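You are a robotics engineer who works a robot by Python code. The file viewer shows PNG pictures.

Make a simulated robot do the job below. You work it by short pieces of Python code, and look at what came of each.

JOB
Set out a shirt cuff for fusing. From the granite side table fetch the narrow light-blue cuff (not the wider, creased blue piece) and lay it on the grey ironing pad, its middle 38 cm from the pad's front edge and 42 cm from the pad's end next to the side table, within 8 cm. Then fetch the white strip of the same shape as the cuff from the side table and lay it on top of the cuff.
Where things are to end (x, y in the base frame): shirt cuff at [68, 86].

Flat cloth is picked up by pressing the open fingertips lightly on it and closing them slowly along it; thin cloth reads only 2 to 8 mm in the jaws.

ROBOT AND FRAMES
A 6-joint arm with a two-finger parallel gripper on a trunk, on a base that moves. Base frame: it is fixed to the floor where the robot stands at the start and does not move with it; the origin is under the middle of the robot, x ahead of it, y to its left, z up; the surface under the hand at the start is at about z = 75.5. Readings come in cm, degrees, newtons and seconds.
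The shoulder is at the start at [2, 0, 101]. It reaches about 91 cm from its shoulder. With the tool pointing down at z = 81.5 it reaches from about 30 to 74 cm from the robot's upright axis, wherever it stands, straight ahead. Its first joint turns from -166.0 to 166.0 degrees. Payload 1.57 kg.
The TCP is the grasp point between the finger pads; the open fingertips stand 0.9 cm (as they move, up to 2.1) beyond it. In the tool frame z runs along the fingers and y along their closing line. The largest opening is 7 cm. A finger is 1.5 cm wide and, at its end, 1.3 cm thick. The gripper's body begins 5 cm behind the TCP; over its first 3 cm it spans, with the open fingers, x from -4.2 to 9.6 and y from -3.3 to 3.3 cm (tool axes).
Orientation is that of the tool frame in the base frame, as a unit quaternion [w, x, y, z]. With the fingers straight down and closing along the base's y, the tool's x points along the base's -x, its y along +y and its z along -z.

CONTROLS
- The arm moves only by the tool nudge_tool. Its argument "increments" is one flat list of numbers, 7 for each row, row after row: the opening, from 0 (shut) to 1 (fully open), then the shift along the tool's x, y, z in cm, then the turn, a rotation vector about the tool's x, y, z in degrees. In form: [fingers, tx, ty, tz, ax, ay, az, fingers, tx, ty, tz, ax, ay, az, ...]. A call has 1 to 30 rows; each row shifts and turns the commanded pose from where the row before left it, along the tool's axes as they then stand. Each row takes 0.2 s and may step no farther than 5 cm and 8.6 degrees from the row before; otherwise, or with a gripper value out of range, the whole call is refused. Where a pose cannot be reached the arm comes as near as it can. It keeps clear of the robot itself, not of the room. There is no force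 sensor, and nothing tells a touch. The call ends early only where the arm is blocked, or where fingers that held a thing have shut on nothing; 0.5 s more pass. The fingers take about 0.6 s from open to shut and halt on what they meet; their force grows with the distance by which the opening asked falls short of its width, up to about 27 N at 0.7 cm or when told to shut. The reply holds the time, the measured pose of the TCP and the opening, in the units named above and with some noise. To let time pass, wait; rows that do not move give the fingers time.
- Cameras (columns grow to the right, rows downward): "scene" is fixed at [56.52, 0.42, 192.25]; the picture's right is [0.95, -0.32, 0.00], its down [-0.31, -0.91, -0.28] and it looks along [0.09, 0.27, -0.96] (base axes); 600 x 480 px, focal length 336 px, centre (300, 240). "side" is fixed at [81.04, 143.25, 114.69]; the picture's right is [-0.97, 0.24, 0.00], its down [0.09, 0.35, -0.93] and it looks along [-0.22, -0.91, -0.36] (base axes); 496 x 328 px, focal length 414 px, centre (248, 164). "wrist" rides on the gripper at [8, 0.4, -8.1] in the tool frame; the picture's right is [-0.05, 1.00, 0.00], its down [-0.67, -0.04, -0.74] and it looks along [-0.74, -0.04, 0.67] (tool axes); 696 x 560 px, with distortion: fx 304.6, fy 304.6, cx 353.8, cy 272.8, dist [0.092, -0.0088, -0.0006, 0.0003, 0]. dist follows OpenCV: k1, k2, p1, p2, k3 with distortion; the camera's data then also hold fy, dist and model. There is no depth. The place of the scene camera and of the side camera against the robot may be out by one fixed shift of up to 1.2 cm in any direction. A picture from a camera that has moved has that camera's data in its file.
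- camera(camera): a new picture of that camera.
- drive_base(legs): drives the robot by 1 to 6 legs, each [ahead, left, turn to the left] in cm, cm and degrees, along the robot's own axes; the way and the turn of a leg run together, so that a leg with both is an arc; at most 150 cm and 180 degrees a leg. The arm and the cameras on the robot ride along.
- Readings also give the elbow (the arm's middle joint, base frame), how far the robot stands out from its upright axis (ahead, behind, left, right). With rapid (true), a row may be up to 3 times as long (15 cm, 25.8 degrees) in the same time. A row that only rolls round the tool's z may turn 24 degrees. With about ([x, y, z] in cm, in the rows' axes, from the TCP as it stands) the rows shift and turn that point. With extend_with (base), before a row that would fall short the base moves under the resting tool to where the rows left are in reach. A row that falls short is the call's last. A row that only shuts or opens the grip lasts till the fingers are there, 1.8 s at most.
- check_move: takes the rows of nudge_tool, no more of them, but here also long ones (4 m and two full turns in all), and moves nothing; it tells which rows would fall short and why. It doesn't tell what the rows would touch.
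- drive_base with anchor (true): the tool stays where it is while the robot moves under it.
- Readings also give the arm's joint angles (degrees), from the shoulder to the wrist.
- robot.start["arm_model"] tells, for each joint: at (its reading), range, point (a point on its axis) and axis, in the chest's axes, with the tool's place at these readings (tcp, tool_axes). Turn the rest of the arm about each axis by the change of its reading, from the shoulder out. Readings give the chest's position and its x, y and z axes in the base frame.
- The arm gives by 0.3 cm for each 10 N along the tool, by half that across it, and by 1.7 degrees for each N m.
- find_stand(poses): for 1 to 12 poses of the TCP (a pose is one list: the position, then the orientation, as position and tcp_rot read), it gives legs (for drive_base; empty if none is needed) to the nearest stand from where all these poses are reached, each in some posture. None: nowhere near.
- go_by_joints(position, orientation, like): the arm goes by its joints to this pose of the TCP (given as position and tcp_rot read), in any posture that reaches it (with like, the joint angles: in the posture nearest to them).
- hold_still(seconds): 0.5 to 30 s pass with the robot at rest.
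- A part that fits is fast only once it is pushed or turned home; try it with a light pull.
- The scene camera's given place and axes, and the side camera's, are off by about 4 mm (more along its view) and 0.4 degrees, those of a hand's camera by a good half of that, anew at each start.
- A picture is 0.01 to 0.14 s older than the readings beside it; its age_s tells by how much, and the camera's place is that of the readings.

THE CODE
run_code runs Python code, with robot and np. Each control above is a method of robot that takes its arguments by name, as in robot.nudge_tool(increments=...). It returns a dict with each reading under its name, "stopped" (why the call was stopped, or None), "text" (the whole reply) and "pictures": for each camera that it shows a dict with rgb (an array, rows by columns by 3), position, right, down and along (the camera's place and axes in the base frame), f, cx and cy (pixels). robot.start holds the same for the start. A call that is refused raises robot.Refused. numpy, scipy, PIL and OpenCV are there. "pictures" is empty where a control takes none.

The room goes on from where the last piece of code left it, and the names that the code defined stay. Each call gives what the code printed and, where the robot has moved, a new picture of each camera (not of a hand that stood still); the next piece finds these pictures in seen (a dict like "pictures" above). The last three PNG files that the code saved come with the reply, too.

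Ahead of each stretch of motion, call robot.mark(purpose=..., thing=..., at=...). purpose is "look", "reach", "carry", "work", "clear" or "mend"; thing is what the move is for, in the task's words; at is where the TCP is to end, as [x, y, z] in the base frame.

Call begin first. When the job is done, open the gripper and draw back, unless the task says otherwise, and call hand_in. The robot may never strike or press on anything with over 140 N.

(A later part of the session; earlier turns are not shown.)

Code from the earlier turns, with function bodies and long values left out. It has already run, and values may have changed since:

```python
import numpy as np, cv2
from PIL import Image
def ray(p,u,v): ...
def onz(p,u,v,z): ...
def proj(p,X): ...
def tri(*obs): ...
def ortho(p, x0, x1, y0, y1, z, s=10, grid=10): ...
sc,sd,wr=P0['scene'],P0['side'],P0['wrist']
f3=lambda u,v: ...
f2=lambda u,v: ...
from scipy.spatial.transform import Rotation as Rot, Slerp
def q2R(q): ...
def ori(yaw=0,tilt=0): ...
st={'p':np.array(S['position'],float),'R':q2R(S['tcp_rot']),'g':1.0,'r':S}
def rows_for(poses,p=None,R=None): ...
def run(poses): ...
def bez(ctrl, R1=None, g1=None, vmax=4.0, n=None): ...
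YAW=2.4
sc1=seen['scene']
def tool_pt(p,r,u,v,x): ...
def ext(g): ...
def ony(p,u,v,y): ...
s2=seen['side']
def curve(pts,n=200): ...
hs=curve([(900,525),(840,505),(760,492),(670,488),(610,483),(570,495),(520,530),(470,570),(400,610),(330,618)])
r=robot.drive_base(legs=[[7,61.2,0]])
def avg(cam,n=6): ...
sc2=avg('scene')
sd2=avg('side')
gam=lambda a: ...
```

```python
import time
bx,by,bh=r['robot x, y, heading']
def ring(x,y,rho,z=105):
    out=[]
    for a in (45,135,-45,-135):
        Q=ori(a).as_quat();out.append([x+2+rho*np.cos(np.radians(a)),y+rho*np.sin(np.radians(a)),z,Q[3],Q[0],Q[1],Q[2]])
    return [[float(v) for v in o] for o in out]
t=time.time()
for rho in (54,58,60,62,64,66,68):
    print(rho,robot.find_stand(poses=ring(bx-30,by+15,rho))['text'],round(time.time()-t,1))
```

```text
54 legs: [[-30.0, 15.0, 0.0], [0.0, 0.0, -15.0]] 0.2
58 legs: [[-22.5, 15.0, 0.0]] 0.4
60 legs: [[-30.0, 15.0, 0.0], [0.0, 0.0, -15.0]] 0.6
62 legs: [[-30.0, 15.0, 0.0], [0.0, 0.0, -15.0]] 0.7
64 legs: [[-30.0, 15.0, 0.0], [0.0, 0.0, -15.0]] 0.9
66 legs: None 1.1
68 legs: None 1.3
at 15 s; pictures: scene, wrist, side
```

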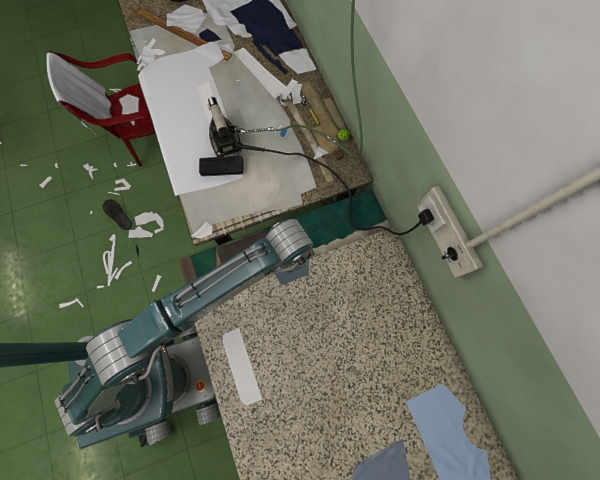

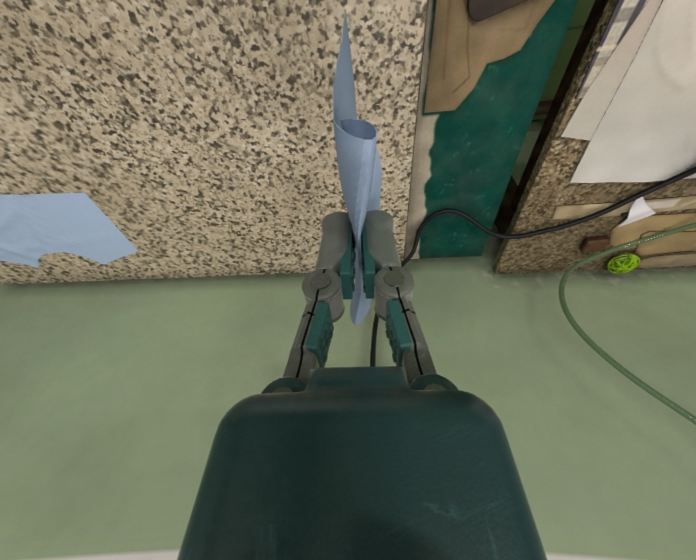

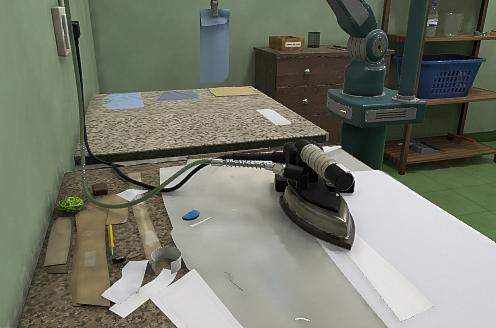

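```python
def fs(poses):
    L=robot.find_stand(poses=poses)['legs']
    if L is None: return None
    return np.sum(np.array(L,float).reshape(-1,3),0) if len(L) else np.zeros(3)
dxs=[-30,-22.5,-15,-7.5,0,7.5,15]
print('      ',dxs)
for dy in np.arange(105,-23,-7.5):
    row=[]
    for dx in dxs:
        L=fs(ring(bx+dx,by+dy,63))
        row.append('      None     ' if L is None else ('%5.1f,%4.1f,%4d'%(L[0]-dx,L[1]-dy,L[2])))
    print('%6.1f'%(by+dy),' | '.join(row))
```

```text
[-30, -22.5, -15, -7.5, 0, 7.5, 15]
 107.3   0.0, 0.0, -15 |   0.0, 0.0, -15 |   0.0, 0.0, -15 |       None      |       None      |       None      |       None     
  99.8   0.0, 0.0, -15 |   0.0, 0.0, -15 |   0.0, 0.0, -15 |   0.0, 0.0, -15 |   0.0, 0.0, -15 |       None      |       None     
  92.3   0.0, 0.0, -15 |   0.0, 0.0, -15 |   0.0, 0.0, -15 |       None      |   0.0, 0.0, -15 |   0.0, 0.0, -15 |       None     
  84.8   0.0, 0.0, -15 |   0.0, 0.0, -15 |       None      |       None      |       None      |   0.0, 0.0, -15 |       None     
  77.3   0.0, 0.0, -15 |   0.0, 0.0, -15 |       None      |       None      |       None      |   0.0, 0.0, -15 |       None     
  69.8   0.0, 0.0, -15 |   0.0, 0.0, -15 |   0.0, 0.0, -15 |       None      |       None      |       None      |       None     
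  62.3   0.0, 0.0, -15 |   0.0, 0.0, -15 |   0.0, 0.0, -15 |   0.0, 0.0, -15 |       None      |       None      |       None     
  54.8   0.0, 0.0, -15 |   0.0, 0.0, -15 |   0.0, 0.0, -15 |   0.0, 0.0, -15 |   0.0, 0.0, -15 |       None      |       None     
  47.3   0.0, 0.0, -15 |   0.0, 0.0, -15 |   0.0, 0.0, -15 |   0.0, 0.0, -15 |   0.0, 0.0, -15 |   0.0, 0.0, -15 |       None     
  39.8   0.0, 0.0, -15 |   0.0, 0.0, -15 |   0.0, 0.0, -15 |   0.0, 0.0, -15 |   0.0, 0.0, -15 |       None      |       None     
  32.3   0.0, 0.0, -15 |   0.0, 0.0, -15 |   0.0, 0.0, -15 |   0.0, 0.0, -15 |       None      |       None      |       None     
  24.8   0.0, 0.0, -15 |   0.0, 0.0, -15 |   0.0, 0.0, -15 |       None      |       None      |       None      |       None     
  17.3   0.0, 0.0, -15 |   0.0, 0.0, -15 |   0.0, 0.0, -15 |       None      |       None      |       None      |       None     
   9.8   0.0, 0.0, -15 |   0.0, 0.0, -15 |   0.0, 0.0, -15 |   0.0, 0.0, -15 |       None      |       None      |       None     
   2.3   0.0, 0.0, -15 |   0.0, 0.0, -15 |   0.0, 0.0, -15 |   0.0, 0.0, -15 |   0.0, 0.0, -15 |       None      |       None     
  -5.2   0.0, 0.0, -15 |   0.0, 0.0, -15 |   0.0, 0.0, -15 |   0.0, 0.0, -15 |   0.0, 0.0, -15 |       None      |       None     
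 -12.7   0.0, 0.0, -15 |   0.0, 0.0, -15 |   0.0, 0.0, -15 |   0.0, 0.0, -15 |   0.0, 0.0, -15 |       None      |       None     
 -20.2   0.0, 0.0, -15 |   0.0, 0.0, -15 |   0.0, 0.0, -15 |   0.0, 0.0, -15 |   0.0, 0.0, -15 |       None      |       None
at 15 s; pictures: scene, wrist, side
```

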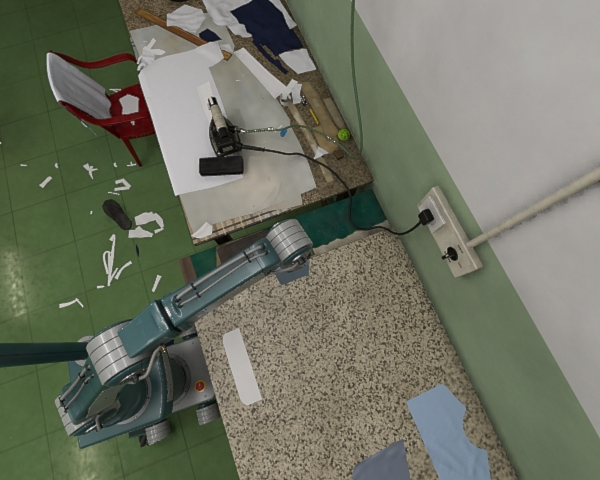

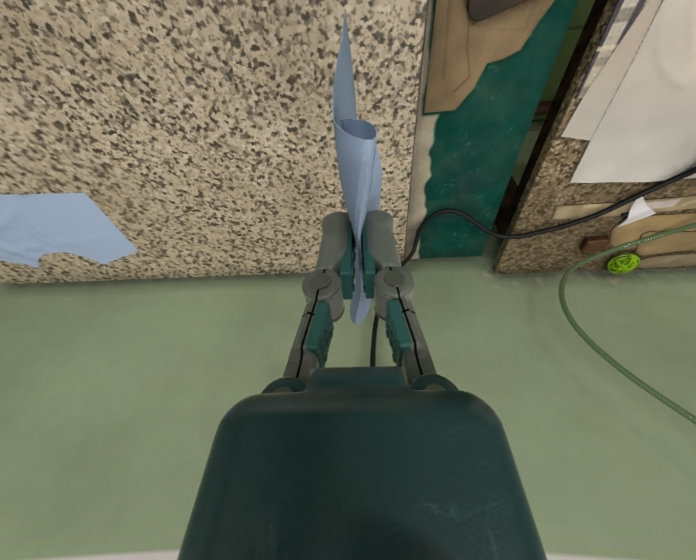

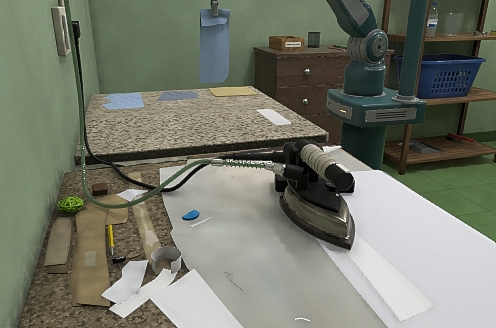

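```python
def ring2(x,y,rho,cd,a0=45,z=105,e=2.0):
    out=[]
    for a in a0+np.array([0,90,180,270]):
        Q=ori(a).as_quat();out.append([x+e*np.cos(np.radians(cd))+rho*np.cos(np.radians(a)),y+e*np.sin(np.radians(cd))+rho*np.sin(np.radians(a)),z,Q[3],Q[0],Q[1],Q[2]])
    return [[float(v) for v in o] for o in out]
for cd in (-30,-15,0,7,15,22,30,45,60,75,90,105):
    print(cd,[ (lambda L: None if L is None else L.tolist())(fs(ring2(bx-30,by+15,rho,cd,45+cd))) for rho in (62,63,64,65)])
```

```text
-30 [None, None, None, None]
-15 [[-30.0, 15.0, -30.0], [-30.0, 15.0, -30.0], [-30.0, 15.0, -30.0], None]
0 [[-30.0, 15.0, -15.0], [-30.0, 15.0, -15.0], [-30.0, 15.0, -15.0], None]
7 [[-30.0, 15.0, 0.0], [-30.0, 15.0, 0.0], [-30.0, 15.0, 0.0], None]
15 [[-30.0, 15.0, 0.0], [-30.0, 15.0, 0.0], [-30.0, 15.0, 0.0], None]
22 [[-30.0, 15.0, 0.0], [-30.0, 15.0, 0.0], [-30.0, 15.0, 0.0], None]
30 [[-30.0, 15.0, 15.0], [-30.0, 15.0, 15.0], [-30.0, 15.0, 15.0], None]
45 [[-30.0, 15.0, 30.0], [-30.0, 15.0, 30.0], [-30.0, 15.0, 30.0], None]
60 [None, None, None, None]
75 [[-30.0, 15.0, 60.0], [-30.0, 15.0, 60.0], [-30.0, 15.0, 60.0], None]
90 [None, None, None, None]
105 [[-30.0, 15.0, 90.0], [-30.0, 15.0, 90.0], [-30.0, 15.0, 90.0], None]
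at 15 s; pictures: scene, wrist, side
```

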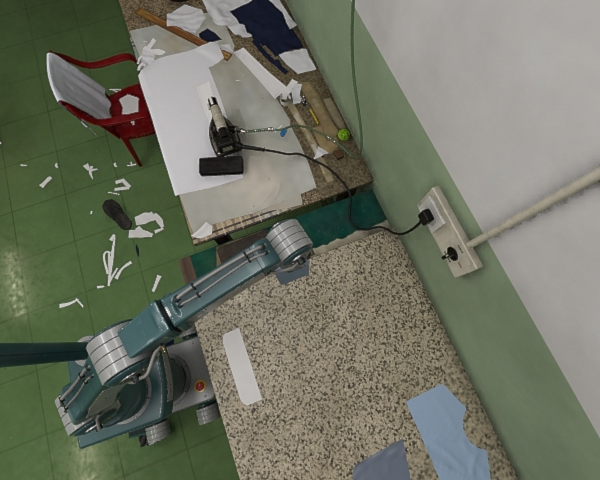

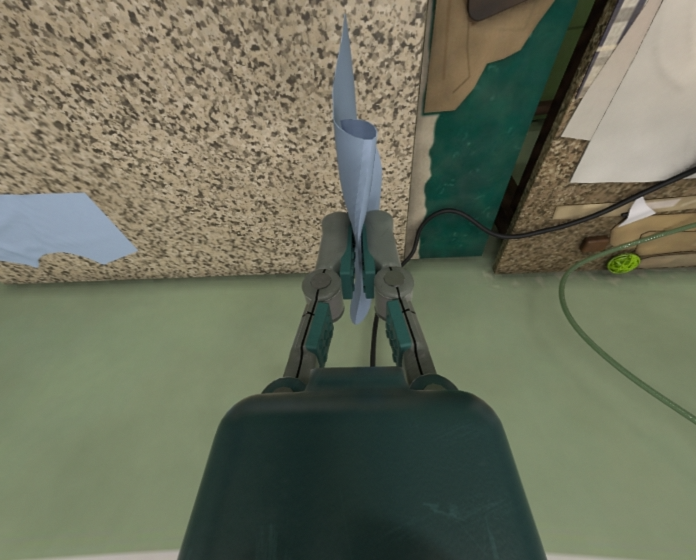

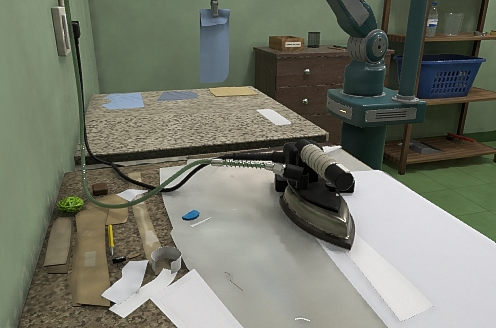

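```python
dxs=[-30,-22.5,-15,-7.5,0,7.5,15];dys=np.arange(105,-16,-7.5);H=[-30,-15,0,15,30,60,90]
occ={}
for h in H:
    for dy in dys:
        for dx in dxs:
            L=fs(ring2(bx+dx,by+dy,63,h+15,60+h))
            occ[(dx,dy,h)]= L is not None and abs(L[0]-dx)<.1 and abs(L[1]-dy)<.1 and abs(L[2]-h)<.1
print('x =',dxs,'headings',H)
for dy in dys:
    print('%6.1f '%(by+dy),'   '.join(''.join('.' if occ[(dx,dy,h)] else '#' for dx in dxs) for h in H))
```

```text
x = [-30, -22.5, -15, -7.5, 0, 7.5, 15] headings [-30, -15, 0, 15, 30, 60, 90]
 107.3  ...####   ...####   #######   #######   .######   ....###   #######
  99.8  ....###   .....##   ....#.#   ##.####   .######   ...####   ....###
  92.3  .....##   ...#..#   ...##.#   ....###   .....##   ....#.#   ...#...
  84.8  .##..##   ..###.#   ...####   ....###   .....##   .#....#   ..###..
  77.3  .###.##   ..###.#   ...####   .....##   #.....#   ###...#   ...##.#
  69.8  .###.##   ...####   ....###   .....##   #.....#   .##...#   ...####
  62.3  ..##.##   ....###   ....###   ....###   #....##   .##...#   ....###
  54.8  .....##   .....##   ....###   ...####   ....###   ......#   ....###
  47.3  ....###   ......#   ....###   ...####   ...####   .....##   .....##
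  39.8  ....###   .....##   .....##   ....###   ...####   ....###   .....##
  32.3  ...####   ....###   .....##   .....##   ...####   ....###   ......#
  24.8  ...####   ...####   .....##   .....##   ....###   ...####   .....##
  17.3  ....###   ...####   ....###   .....##   ....###   ...####   .....##
   9.8  ....###   ....###   ....###   .....##   ....###   ....###   ....###
   2.3  ....###   .....##   .....##   .....##   ....###   ....###   .....##
  -5.2  ....###   .....##   .....##   .....##   ....###   .....##   ......#
 -12.7  ....###   .....##   .....##   .....##   ....###   .....##   ......#
at 15 s; pictures: scene, wrist, side
```

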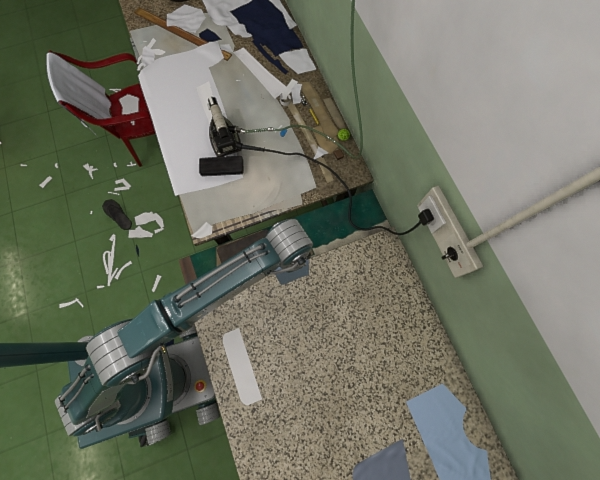

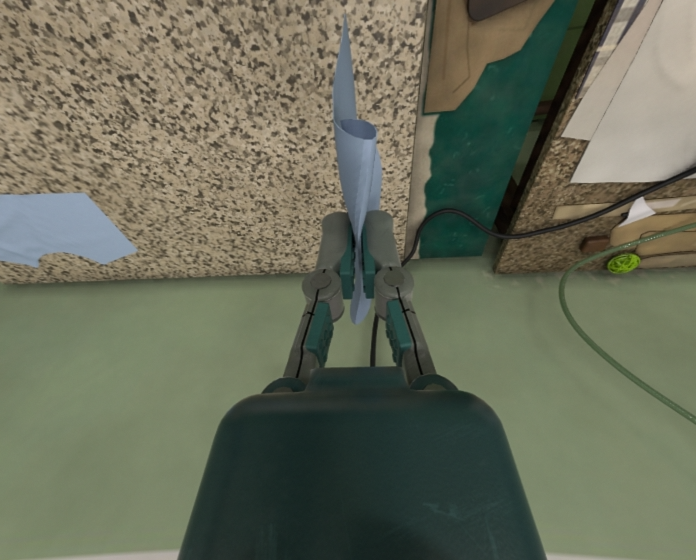

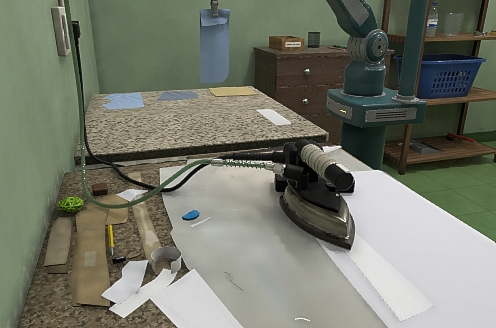

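```python
from scipy.optimize import differential_evolution
keys=[k for k in occ if k[1]+by<90 and k[0]<15 and not (k[0]>5 and k[1]+by<42) and k[1]+by>0]
XS=np.array([[bx+k[0],by+k[1],k[2]] for k in keys]);FR=np.array([occ[k] for k in keys])
def segd(P,A,B):
    AB=B-A;t=np.clip(((P-A)*AB).sum(-1)/((AB*AB).sum(-1)+1e-9),0,1);return np.linalg.norm(P-A-t[...,None]*AB,axis=-1)
slip=np.linspace([-22,98],[-29,112.5],8)
def clear(th,X):
    a,b,rw,ex,ey,rl,lx,ly,lr,mx,my,mr,sr=th
    c,s=np.cos(np.radians(X[:,2])),np.sin(np.radians(X[:,2]))
    def loc(p):
        d=np.array(p)-X[:,:2];return np.abs(np.stack([c*d[:,0]+s*d[:,1],-s*d[:,0]+c*d[:,1]],1))
    wheel=lambda P:segd(P,np.array([a-ex,b-ey]),np.array([a+ex,b+ey]))-rw
    leg=lambda P:segd(P,np.array([11,17.]),np.array([a,b-3]))-rl
    o=[]
    for p,rr in (((lx,ly),lr),((mx,my),mr)):
        P=loc(p);o.append(np.minimum(wheel(P),leg(P))-rr)
    o.append(np.min([wheel(loc(p)) for p in slip],0)-sr)
    return np.array(o)
def loss(th):
    d=clear(th,XS).min(0);m=np.where(FR,d,-d);return np.sum(np.minimum(np.log1p(np.exp(-2*m)),6))
fits=[]
for seed in range(3):
    res=differential_evolution(loss,[(18,30),(16,26),(3,10),(0,4),(-4,4),(3,9),(24,36),(26,42),(2,5),(30,45),(44,60),(2,5),(3,6)],seed=seed,maxiter=150,popsize=12,tol=1e-3,polish=False)
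    d=clear(res.x,XS).min(0);print(res.x.round(1),round(res.fun,1),'wrong',int(((d>0)!=FR).sum()),'of',len(FR));fits.append(res.x)
for stand in ([0.2,2.3,0],[-9,5,0],[-9,13,0],[-9,58,0],[7.5,62,60],[6,65,45],[5,64,50],[5,67,30],[5,66,40],[3,65,45],[-5,63,20]):
    print(stand,[clear(th,np.array([stand],float))[:,0].round(1).tolist() for th in fits])
```

```text
[25.8 21.7  5.3  1.7 -0.2  5.9 31.5 33.5  5.  41.1 48.   5.   3. ] 68.1 wrong 12 of 462
[25.8 21.7  5.3  1.6 -0.2  6.  31.4 33.5  5.  41.2 47.9  5.   3. ] 68.1 wrong 12 of 462
[25.8 21.7  5.4  1.5 -0.2  5.9 31.5 33.5  5.  41.  48.1  4.8  3. ] 68.2 wrong 12 of 462
[0.2, 2.3, 0] [[0.2, 17.4, 65.6], [0.1, 17.3, 65.5], [0.1, 17.6, 65.5]]
[-9, 5, 0] [[4.5, 21.0, 63.7], [4.5, 21.0, 63.7], [4.6, 21.1, 63.7]]
[-9, 13, 0] [[2.8, 16.1, 55.9], [2.8, 16.1, 55.8], [2.9, 16.3, 55.8]]
[-9, 58, 0] [[3.1, 14.9, 13.0], [3.1, 14.9, 13.0], [3.2, 15.0, 13.0]]
[7.5, 62, 60] [[6.8, 9.3, 14.8], [6.7, 9.3, 14.7], [6.8, 9.3, 14.7]]
[6, 65, 45] [[13.3, 8.6, 21.4], [13.2, 8.6, 21.3], [13.4, 8.6, 21.4]]
[5, 64, 50] [[12.4, 10.0, 17.6], [12.3, 10.0, 17.5], [12.5, 10.0, 17.5]]
[5, 67, 30] [[14.8, 2.7, 16.4], [14.7, 2.7, 16.3], [14.8, 2.6, 16.4]]
[5, 66, 40] [[16.1, 6.9, 23.0], [16.0, 7.0, 23.0], [16.1, 6.9, 23.0]]
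[3, 65, 45] [[16.0, 9.2, 18.4], [15.9, 9.2, 18.3], [16.0, 9.2, 18.4]]
[-5, 63, 20] [[8.1, 3.4, 18.0], [7.9, 3.4, 18.0], [8.0, 3.5, 18.0]]
at 15 s; pictures: none, as the robot has not moved
```

```python
th=fits[0]
def V(t):
    t=np.radians(t)
    return np.eye(2) if abs(t)<1e-6 else np.array([[np.sin(t),-(1-np.cos(t))],[1-np.cos(t),np.sin(t)]])/t
def R2(h): h=np.radians(h);return np.array([[np.cos(h),-np.sin(h)],[np.sin(h),np.cos(h)]])
def leg_to(A,B):
    d=R2(A[2]).T@(np.array(B[:2])-A[:2]);t=B[2]-A[2];return [float(v) for v in np.linalg.solve(V(t),d)]+[float(t)]
def trace(A,leg,n=25,arc=True):
    return np.array([[*(np.array(A[:2])+R2(A[2])@(V(leg[2]*s) if arc else np.eye(2))@(np.array(leg[:2])*s)),A[2]+leg[2]*s] for s in np.linspace(0,1,n)])
for A,B in (([bx,by,0],[-11,6,0]),([-11,6,0],[-11,45,0]),([-11,45,0],[6,64,45]),([-11,45,0],[5,66,42]),([-11,45,0],[-8,62,25]),([-8,62,25],[6,64.5,45]),([-11,45,0],[-6,63,28]),([-6,63,28],[6,64.5,45])):
    L=leg_to(A,B);print(A,B,np.round(L,1),clear(th,trace(A,L)).min(1).round(1),'| if straight:',clear(th,trace(A,L,arc=False)).min(1).round(1))
```

```text
[0.21, 2.31, 0] [-11, 6, 0] [-11.2   3.7   0. ] [ 0.1 17.4 63.1] | if straight: [ 0.1 17.4 63.1]
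[-11, 6, 0] [-11, 45, 0] [ 0. 39.  0.] [ 4.7 14.4 25.5] | if straight: [ 4.7 14.4 25.5]
[-11, 45, 0] [6, 64, 45] [23.6 11.3 45. ] [-6.3 -4.8 21.4] | if straight: [-7.3 -8.8 25.5]
[-11, 45, 0] [5, 66, 42] [23.  14.2 42. ] [-5.7 -3.9 22.1] | if straight: [-6.7 -7.8 25.5]
[-11, 45, 0] [-8, 62, 25] [ 6.7 16.1 25. ] [-0.6  5.5 19.1] | if straight: [-1.4  2.3 22.2]
[-8, 62, 25] [6, 64.5, 45] [13. -6. 20.] [10.4  4.  19.1] | if straight: [10.4  3.5 19.1]
[-11, 45, 0] [-6, 63, 28] [ 9.3 16.4 28. ] [-1.6  3.7 19.1] | if straight: [-2.4  0.3 22.5]
[-6, 63, 28] [6, 64.5, 45] [10.6 -6.  17. ] [12.   4.6 19.1] | if straight: [12.   4.3 19.1]
at 15 s; pictures: none, as the robot has not moved
```

```python
def axis_at(B): return np.array(B[:2])+R2(B[2])@[2,0]
def cost(v,show=False):
    W=[[-11,6,0],[v[0],v[1],0],[v[2],v[3],v[4]]] if len(v)==5 else [[-11,6,0],[v[0],v[1],0],[v[5],v[6],v[7]],[v[2],v[3],v[4]]]
    c=0;m=99
    for A,B in zip(W[:-1],W[1:]):
        L=leg_to(A,B);d=clear(th,trace(A,L,15)).min();d2=clear(th,trace(A,L,15,False)).min();m=min(m,d,d2+1.5);c+=np.hypot(L[0],L[1])+0.25*abs(L[2])
        if show: print(np.round(B,1),np.round(L,1),round(d,1),round(d2,1))
    ax=axis_at(W[-1]);r1=np.linalg.norm(ax-[67.3,98]);r2=np.linalg.norm(ax-[36,5.5]);e=clear(th,np.array([W[-1]],float)).min()
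    if show: print('reach',r1.round(1),r2.round(1),'end clear',e.round(1))
    return c+20*max(0,4.3-m)+20*max(0,r1-68.5)+20*max(0,r2-69.3)+10*max(0,6-e)
r5=differential_evolution(cost,[(-18,-8),(45,75),(0,10),(58,75),(0,70)],seed=0,maxiter=40,popsize=10,polish=False);print(cost(r5.x,True))
r8=differential_evolution(cost,[(-18,-8),(45,75),(0,10),(58,75),(0,70),(-14,5),(55,75),(0,70)],seed=0,maxiter=50,popsize=8,polish=False);print(cost(r8.x,True))
```

```text
[-10.8  69.    0. ] [ 0.2 63.   0. ] 4.6 4.6
[ 4.7 66.3 50.6] [13.3 -9.3 50.6] 4.4 4.0
reach 68.4 69.3 end clear 12.1
91.90191660087017
[-13.1  55.6   0. ] [-2.1 49.6  0. ] 5.1 5.1
[-12.2  55.9  37.4] [ 1.  -0.1 37.4] 4.4 4.3
[ 4.4 66.7 36.8] [19.7 -1.4 -0.6] 5.3 5.4
reach 68.3 69.2 end clear 6.0
79.93819149591216
at 15 s; pictures: none, as the robot has not moved
```

```python
robot.mark(purpose='carry',thing='light-blue shirt cuff',at=[49.5,59.5,113.1])
r=robot.drive_base(legs=[[-11.2,2.0,0],[0,40,0]])
print(r['text'])
st.update(p=np.array(r['position'],float),R=q2R(r['tcp_rot']),r=r)
```

```text
time_s: 19.0
position: [49.51, 59.38, 113.22]
tcp_rot: [0.001, -0.02, 1.0, -0.002]
finger_gap: 0.2
joint angles: [-14.4, 35.9, 0.0, 53.1, -0.2, 90.9, 12.3]
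elbow: [14.73, 50.43, 128.0]
robot x, y, heading: [-10.81, 44.03, -0.2]
stands out: [65.1, 35.5, 33.0, 32.9]
chest position: [-10.72, 44.31, 100.8]
chest axes: [[1.0, 0.0014, -0.0016], [-0.0014, 1.0, -0.0014], [0.0016, 0.0014, 1.0]]
at 19 s; pictures: scene, wrist, side
```

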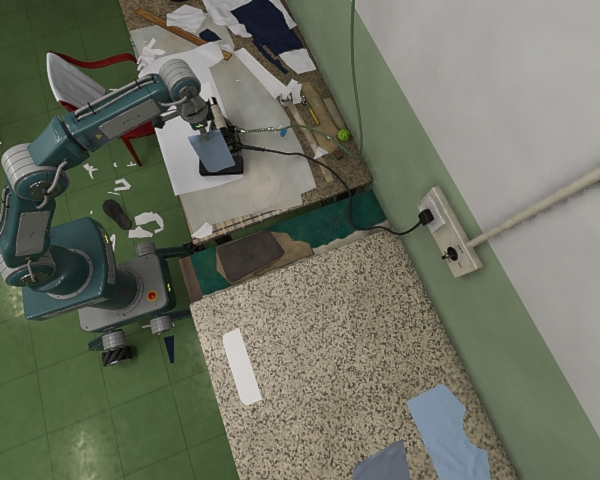

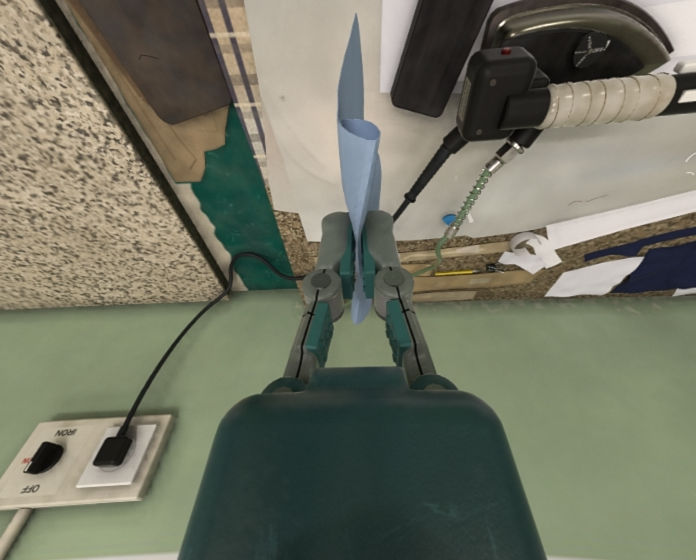

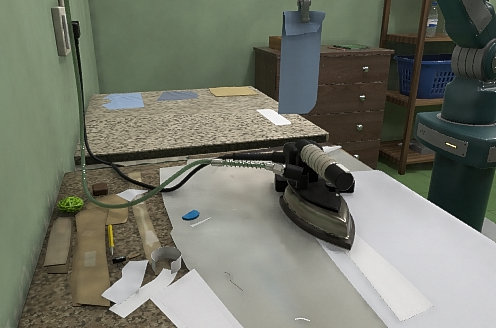

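```python
sc3=avg('scene',4);w3=seen['wrist']
Image.fromarray(gam(ortho(sc3,-70,40,0,130,8,9))).save('o_floor.png')
A=r['robot x, y, heading']
for W in ([A,[-11,68,0],[5,66.3,50]],[A,[-12.5,60,0],[-8,62,35],[5,66.3,42]],[A,[-12,63,0],[-4,66,35],[5,66.3,45]]):
    for a,b in zip(W[:-1],W[1:]):
        L=leg_to(a,b);print(b,np.round(L,1),clear(th,trace(a,L)).min(1).round(1),clear(th,trace(a,L,arc=False)).min(1).round(1))
    print()
```

```text
[-11, 68, 0] [-0.2 24.   0.2] [ 4.7 14.5  7.2] [ 4.6 14.4  7.2]
[5, 66.3, 50] [14.2 -8.6 50. ] [8.4 3.8 7.2] [8.3 3.2 7.2]

[-12.5, 60, 0] [-1.7 16.   0.2] [ 5.6 17.6 13.5] [ 5.6 17.6 13.5]
[-8, 62, 35] [ 5.   0.6 35. ] [ 5.4  6.9 13.4] [ 5.3  6.3 13.5]
[5, 66.3, 42] [12.9 -4.7  7. ] [15.2  6.9 13.4] [15.1  6.6 13.4]

[-12, 63, 0] [-1.2 19.   0.2] [ 5.2 16.2 11.1] [ 5.2 16.2 11. ]
[-4, 66, 35] [ 8.7  0.5 35. ] [ 6.4  5.5 11.1] [ 6.3  4.7 11.1]
[5, 66.3, 45] [ 7.1 -5.6 10. ] [14.8  8.3 17. ] [14.4  8.2 17. ]
at 20 s; pictures: o_floor.png
```

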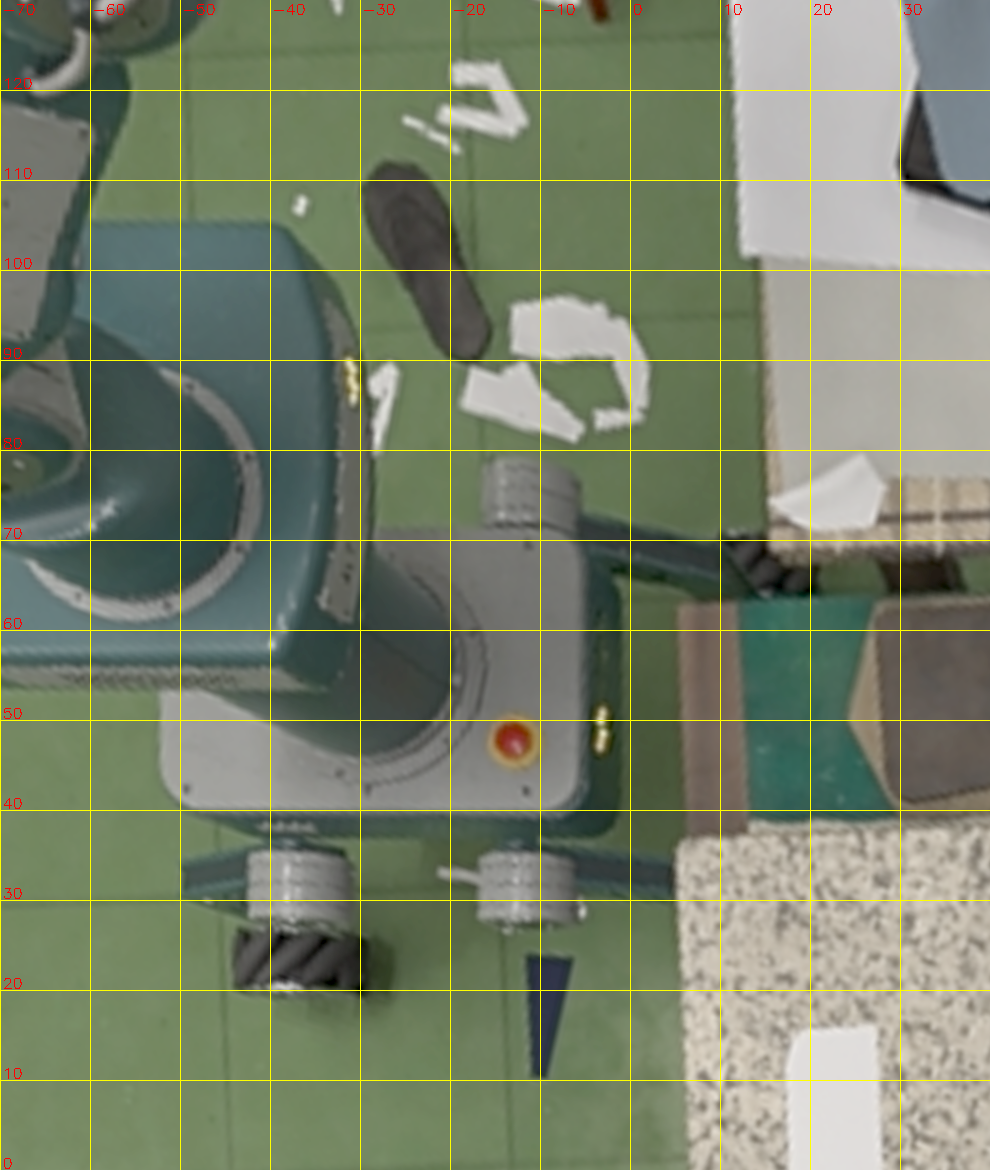

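```python
W=[A,[-12,63,0],[-4,66,35],[5,66,45]]
robot.mark(purpose='carry',thing='light-blue shirt cuff',at=[49.5,59.4,113.2])
r=robot.drive_base(legs=[leg_to(a,b) for a,b in zip(W[:-1],W[1:])],anchor=True)
print(r['text'])
st.update(p=np.array(r['position'],float),R=q2R(r['tcp_rot']),r=r)
```

```text
time_s: 31.6
position: [49.5, 59.33, 113.21]
tcp_rot: [0.0, -0.021, 1.0, -0.002]
finger_gap: 0.2
joint angles: [56.6, 7.0, 0.0, 95.6, -0.1, 77.4, -13.3]
elbow: [14.32, 66.07, 136.61]
robot x, y, heading: [4.89, 66.26, 45.7]
stands out: [36.6, 37.1, 30.8, 42.2]
chest position: [5.01, 66.27, 100.97]
chest axes: [[0.7003, 0.7139, -0.0006], [-0.7139, 0.7003, 0.0007], [0.0009, -0.0001, 1.0]]
at 32 s; pictures: scene, wrist, side
```

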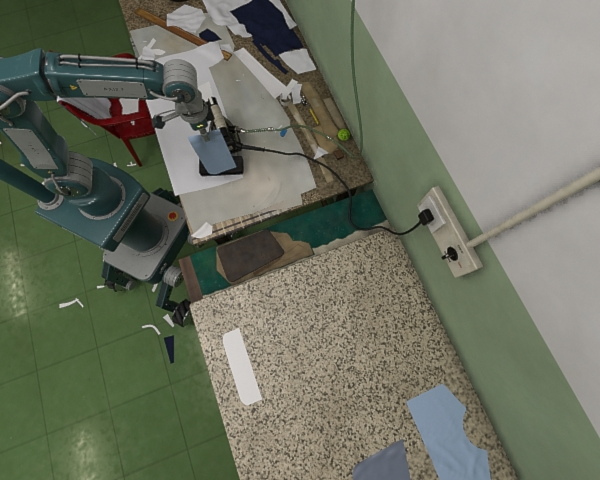

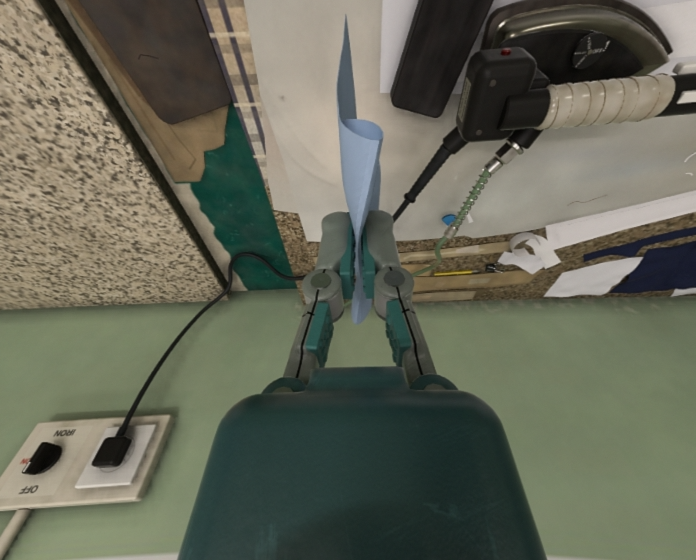

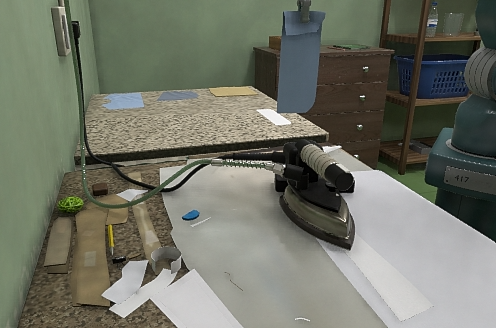

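```python
from scipy.interpolate import BSpline
def spl(ctrl,R1=None,g1=None,vmax=4.0,n=None,k=2):
    C=np.array([st['p']]+[np.array(c,float) for c in ctrl]);m=len(C)
    kn=np.r_[[0]*k,np.linspace(0,1,m-k+1),[1]*k];B=BSpline(kn,C,k)(np.linspace(0,1,600))
    s=np.r_[0,np.cumsum(np.linalg.norm(np.diff(B,axis=0),axis=1))]
    n=n or max(4,int(np.ceil(s[-1]/vmax))+3)
    v=np.minimum(1,np.minimum(np.arange(1,n+1),np.arange(n,0,-1))/4);u=np.cumsum(v)/v.sum()
    R1=st['R'] if R1 is None else R1; g1=st['g'] if g1 is None else g1
    sl=Slerp([0,1],Rot.concatenate([st['R'],R1]))
    return [(np.array([np.interp(a*s[-1],s,B[:,j]) for j in range(3)]),sl(min(a,1)),st['g']+(g1-st['g'])*min(a,1)) for a in u]
poses=spl([[67.5,60,113.5],[68,77.3,113.5],[68,76.8,101]],ori(YAW),0,vmax=2.8)
print(np.array([p[0] for p in poses]).round(1))
c=robot.check_move(increments=rows_for(poses))['text'];print(c)
if 'every row' in c:
    robot.mark(purpose='carry',thing='light-blue shirt cuff',at=[68,76.8,101])
    r=run(poses)
    Image.fromarray(robot.camera(camera='side')['pictures']['side']['rgb']).resize((1488,984),Image.LANCZOS).save('z1.png')
```

```text
[[ 50.2  59.4 113.2]
 [ 51.5  59.4 113.2]
 [ 53.5  59.6 113.3]
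 [ 56.1  59.9 113.3]
 [ 58.7  60.4 113.4]
 [ 61.2  61.2 113.4]
 [ 63.6  62.3 113.4]
 [ 65.7  63.9 113.5]
 [ 67.2  66.  113.5]
 [ 67.7  68.6 113.5]
 [ 67.8  71.2 113.2]
 [ 67.9  73.5 112. ]
 [ 67.9  75.2 110. ]
 [ 68.   76.2 107.6]
 [ 68.   76.7 105. ]
 [ 68.   76.8 103. ]
 [ 68.   76.8 101.7]
 [ 68.   76.8 101. ]]
every row is in reach
stopped None | cmd [ 68.   76.8 101. ] meas [68.03, 76.9, 100.94] rot err [-0.11 -0.    0.11] gap 0.2 t 36.4
at 37 s; pictures: scene, wrist, side, z1.png
```

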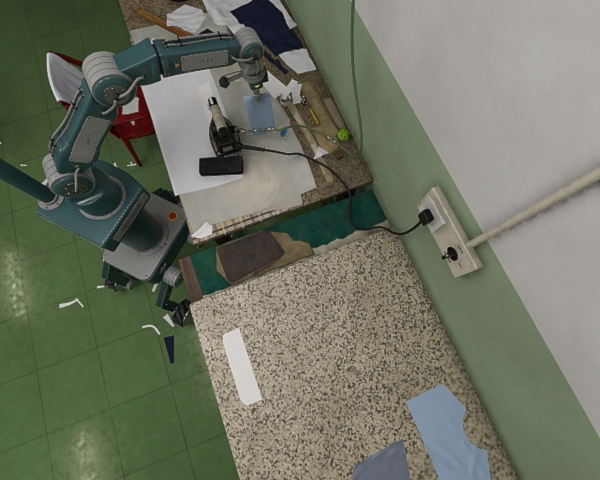

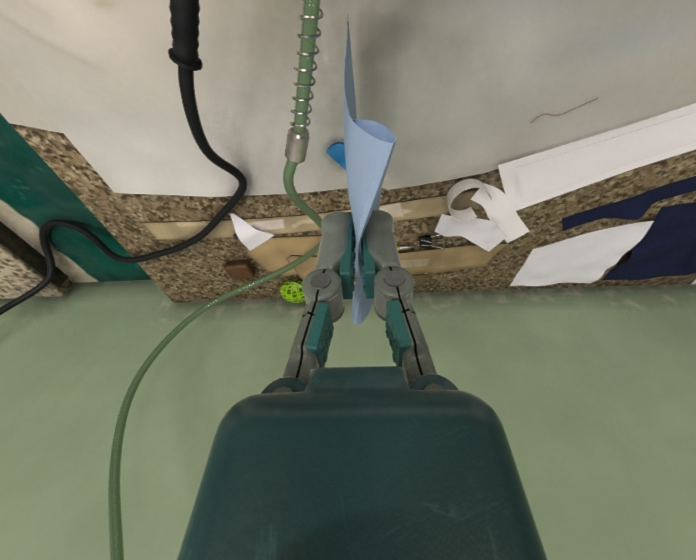

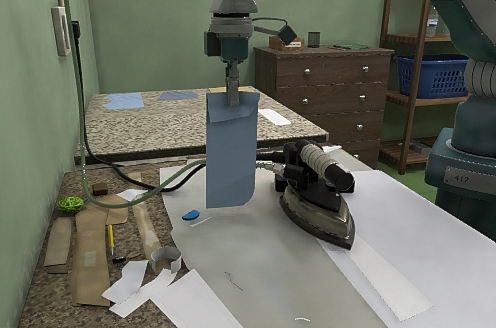

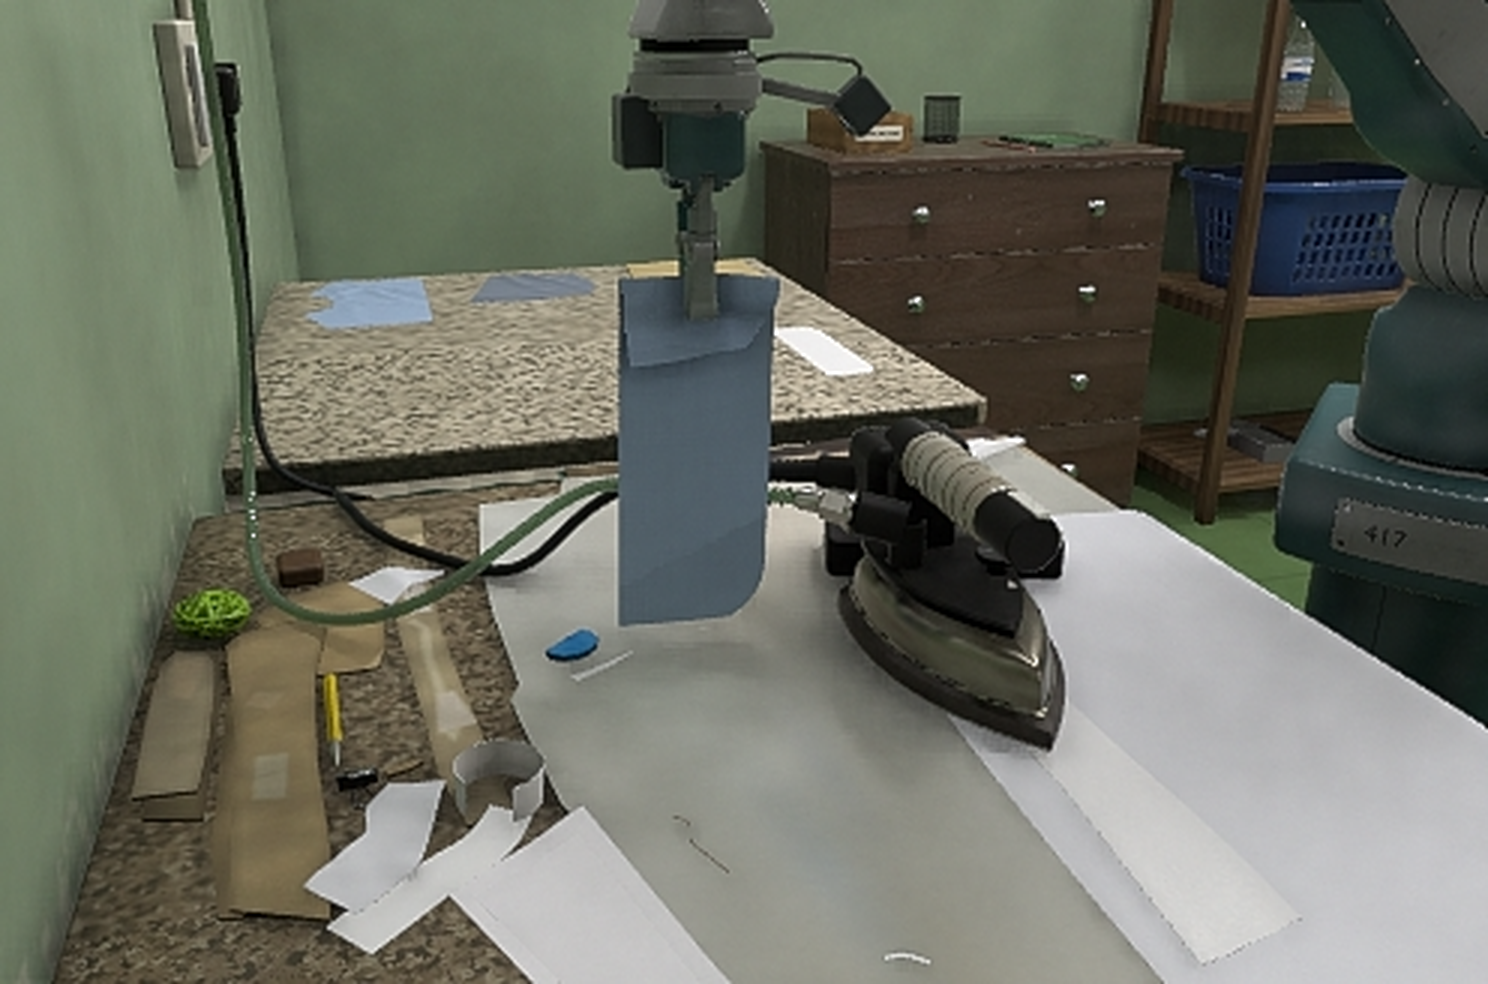

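```python
w4=seen['wrist']
print('thread ends',tri((w4,598,98),(sd,*f3(729,873))),tri((w4,532,122),(sd,*f3(674,817))))
print('paper corner',tri((w4,499,164),(sd,*f3(582,807))),tri((w4,499,164),(w3,546,227)))
poses=spl([[68,77.0,98.8],[67.85,81,96.2],[67.3,94.0,83.8]],vmax=1.6)
c=robot.check_move(increments=rows_for(poses))['text'];print(c)
if 'every row' in c:
    robot.mark(purpose='carry',thing='light-blue shirt cuff',at=[67.3,94.5,80.4])
    r=run(poses)
    Image.fromarray(robot.camera(camera='side')['pictures']['side']['rgb']).resize((1488,984),Image.LANCZOS).save('z1.png')
```

```text
thread ends (array([71.2 , 98.42, 78.66]), [0.36, 0.36]) (array([72.85, 93.68, 78.67]), [0.39, 0.39])
paper corner (array([76.95, 92.05, 78.8 ]), [0.27, 0.27]) (array([76.9 , 91.67, 79.45]), [0.03, 0.03])
every row is in reach
stopped None | cmd [67.3 94.  83.8] meas [67.42, 94.18, 83.85] rot err [-0.11 -0.    0.11] gap 0.2 t 40.8
at 41 s; pictures: scene, wrist, side, z1.png
```

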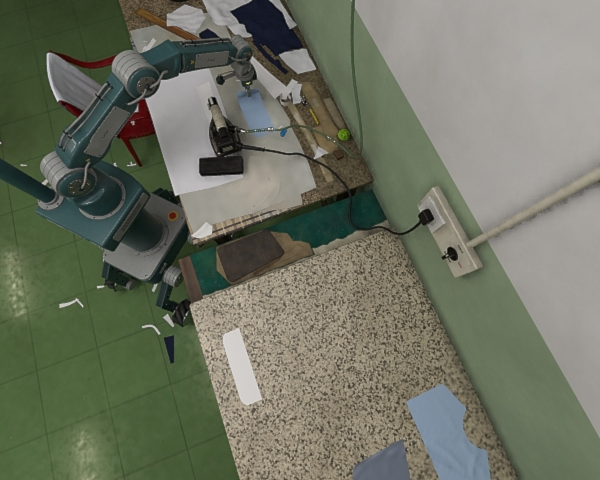

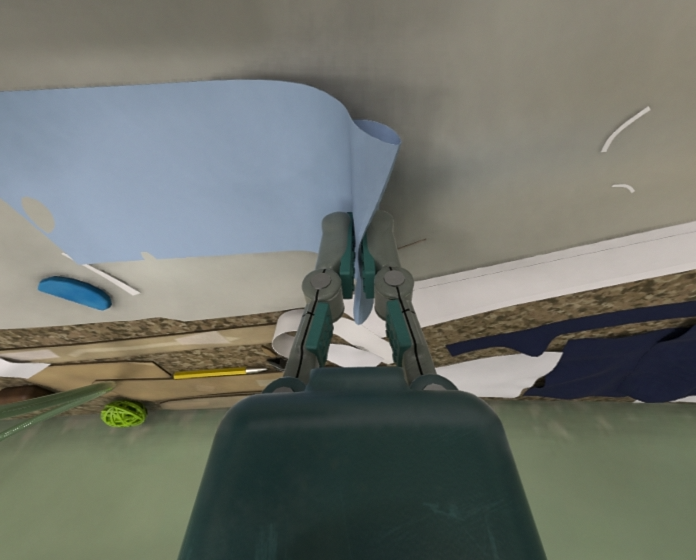

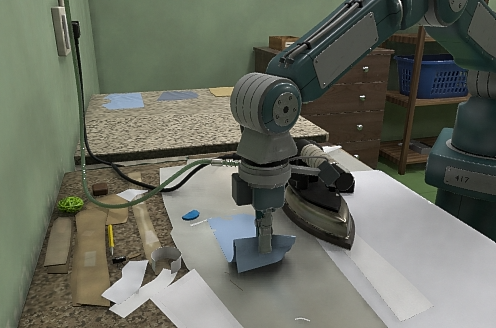

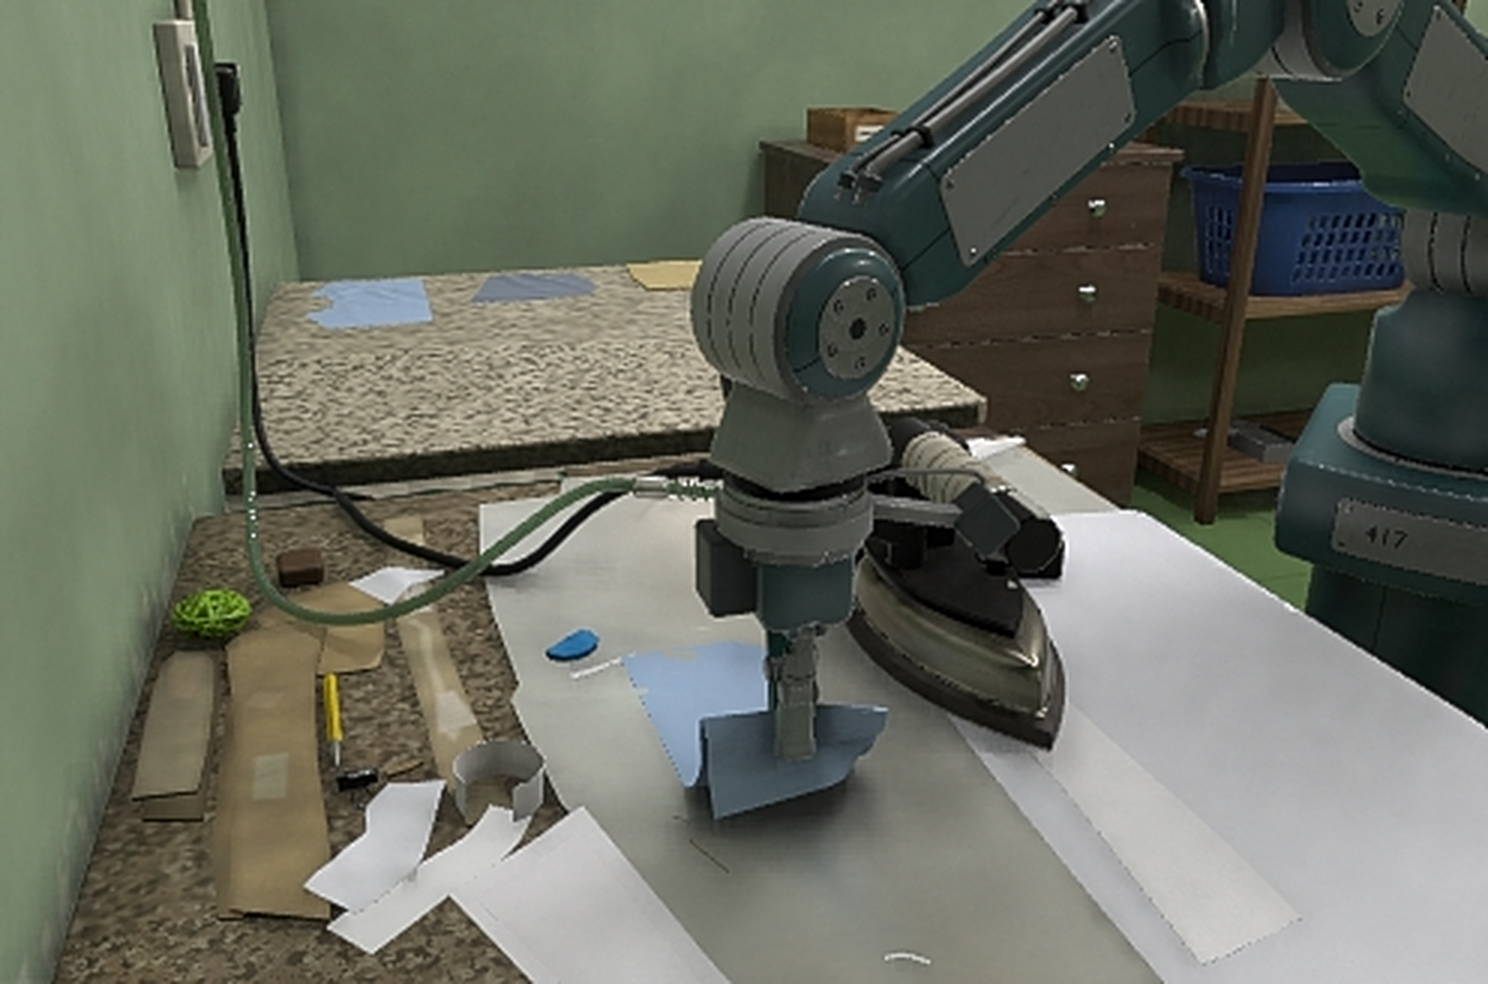

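```python
w5=avg('wrist',3);s5=avg('side',4);c5=avg('scene',4)
print('thread',tri((w4,598,98),(w5,427,239)))
print('white bit',tri((w5,612,186),(sd,*f3(885,958))),tri((w5,633,191),(sd,*f3(930,961))))
print('chalk thread end',tri((w5,138,293),(sd,*f3(576,679))))
print('cuff end corner',onz(s5,*f3(622,657),78.3),onz(w5,70,261,78.3))
Image.fromarray(gam(w5['rgb'][60:340,240:480])).resize((960,1120),Image.LANCZOS).save('z1.png')
Image.fromarray(gam(s5['rgb'][190:300,190:320])).resize((1170,990),Image.LANCZOS).save('z2.png')
Image.fromarray(np.hstack([ortho(c5,55,82,70,110,78.3,20,5),ortho(w5,55,82,70,110,78.3,20,5)])).save('o_pad.png')
print([ony(s5,*f3(u,v),94.6) for u,v in [(714,819),(850,778),(886,708),(795,757),(700,718)]])
```

```text
thread (array([71.64, 98.49, 78.41]), [0.03, 0.03])
white bit (array([ 66.88, 105.92,  79.64]), [0.71, 0.71]) (array([ 66.09, 106.68,  80.23]), [1.46, 1.46])
chalk thread end (array([75.63, 79.72, 78.92]), [0.14, 0.14])
cuff end corner [72.5139628  76.90612358 78.3       ] [73.33311894 76.6525128  78.3       ]
[array([70.69, 94.6 , 78.72]), array([63.9 , 94.6 , 79.93]), array([62.21, 94.6 , 83.61]), array([66.71, 94.6 , 81.56]), array([71.3 , 94.6 , 84.38])]
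at 41 s; pictures: z1.png, z2.png, o_pad.png
```

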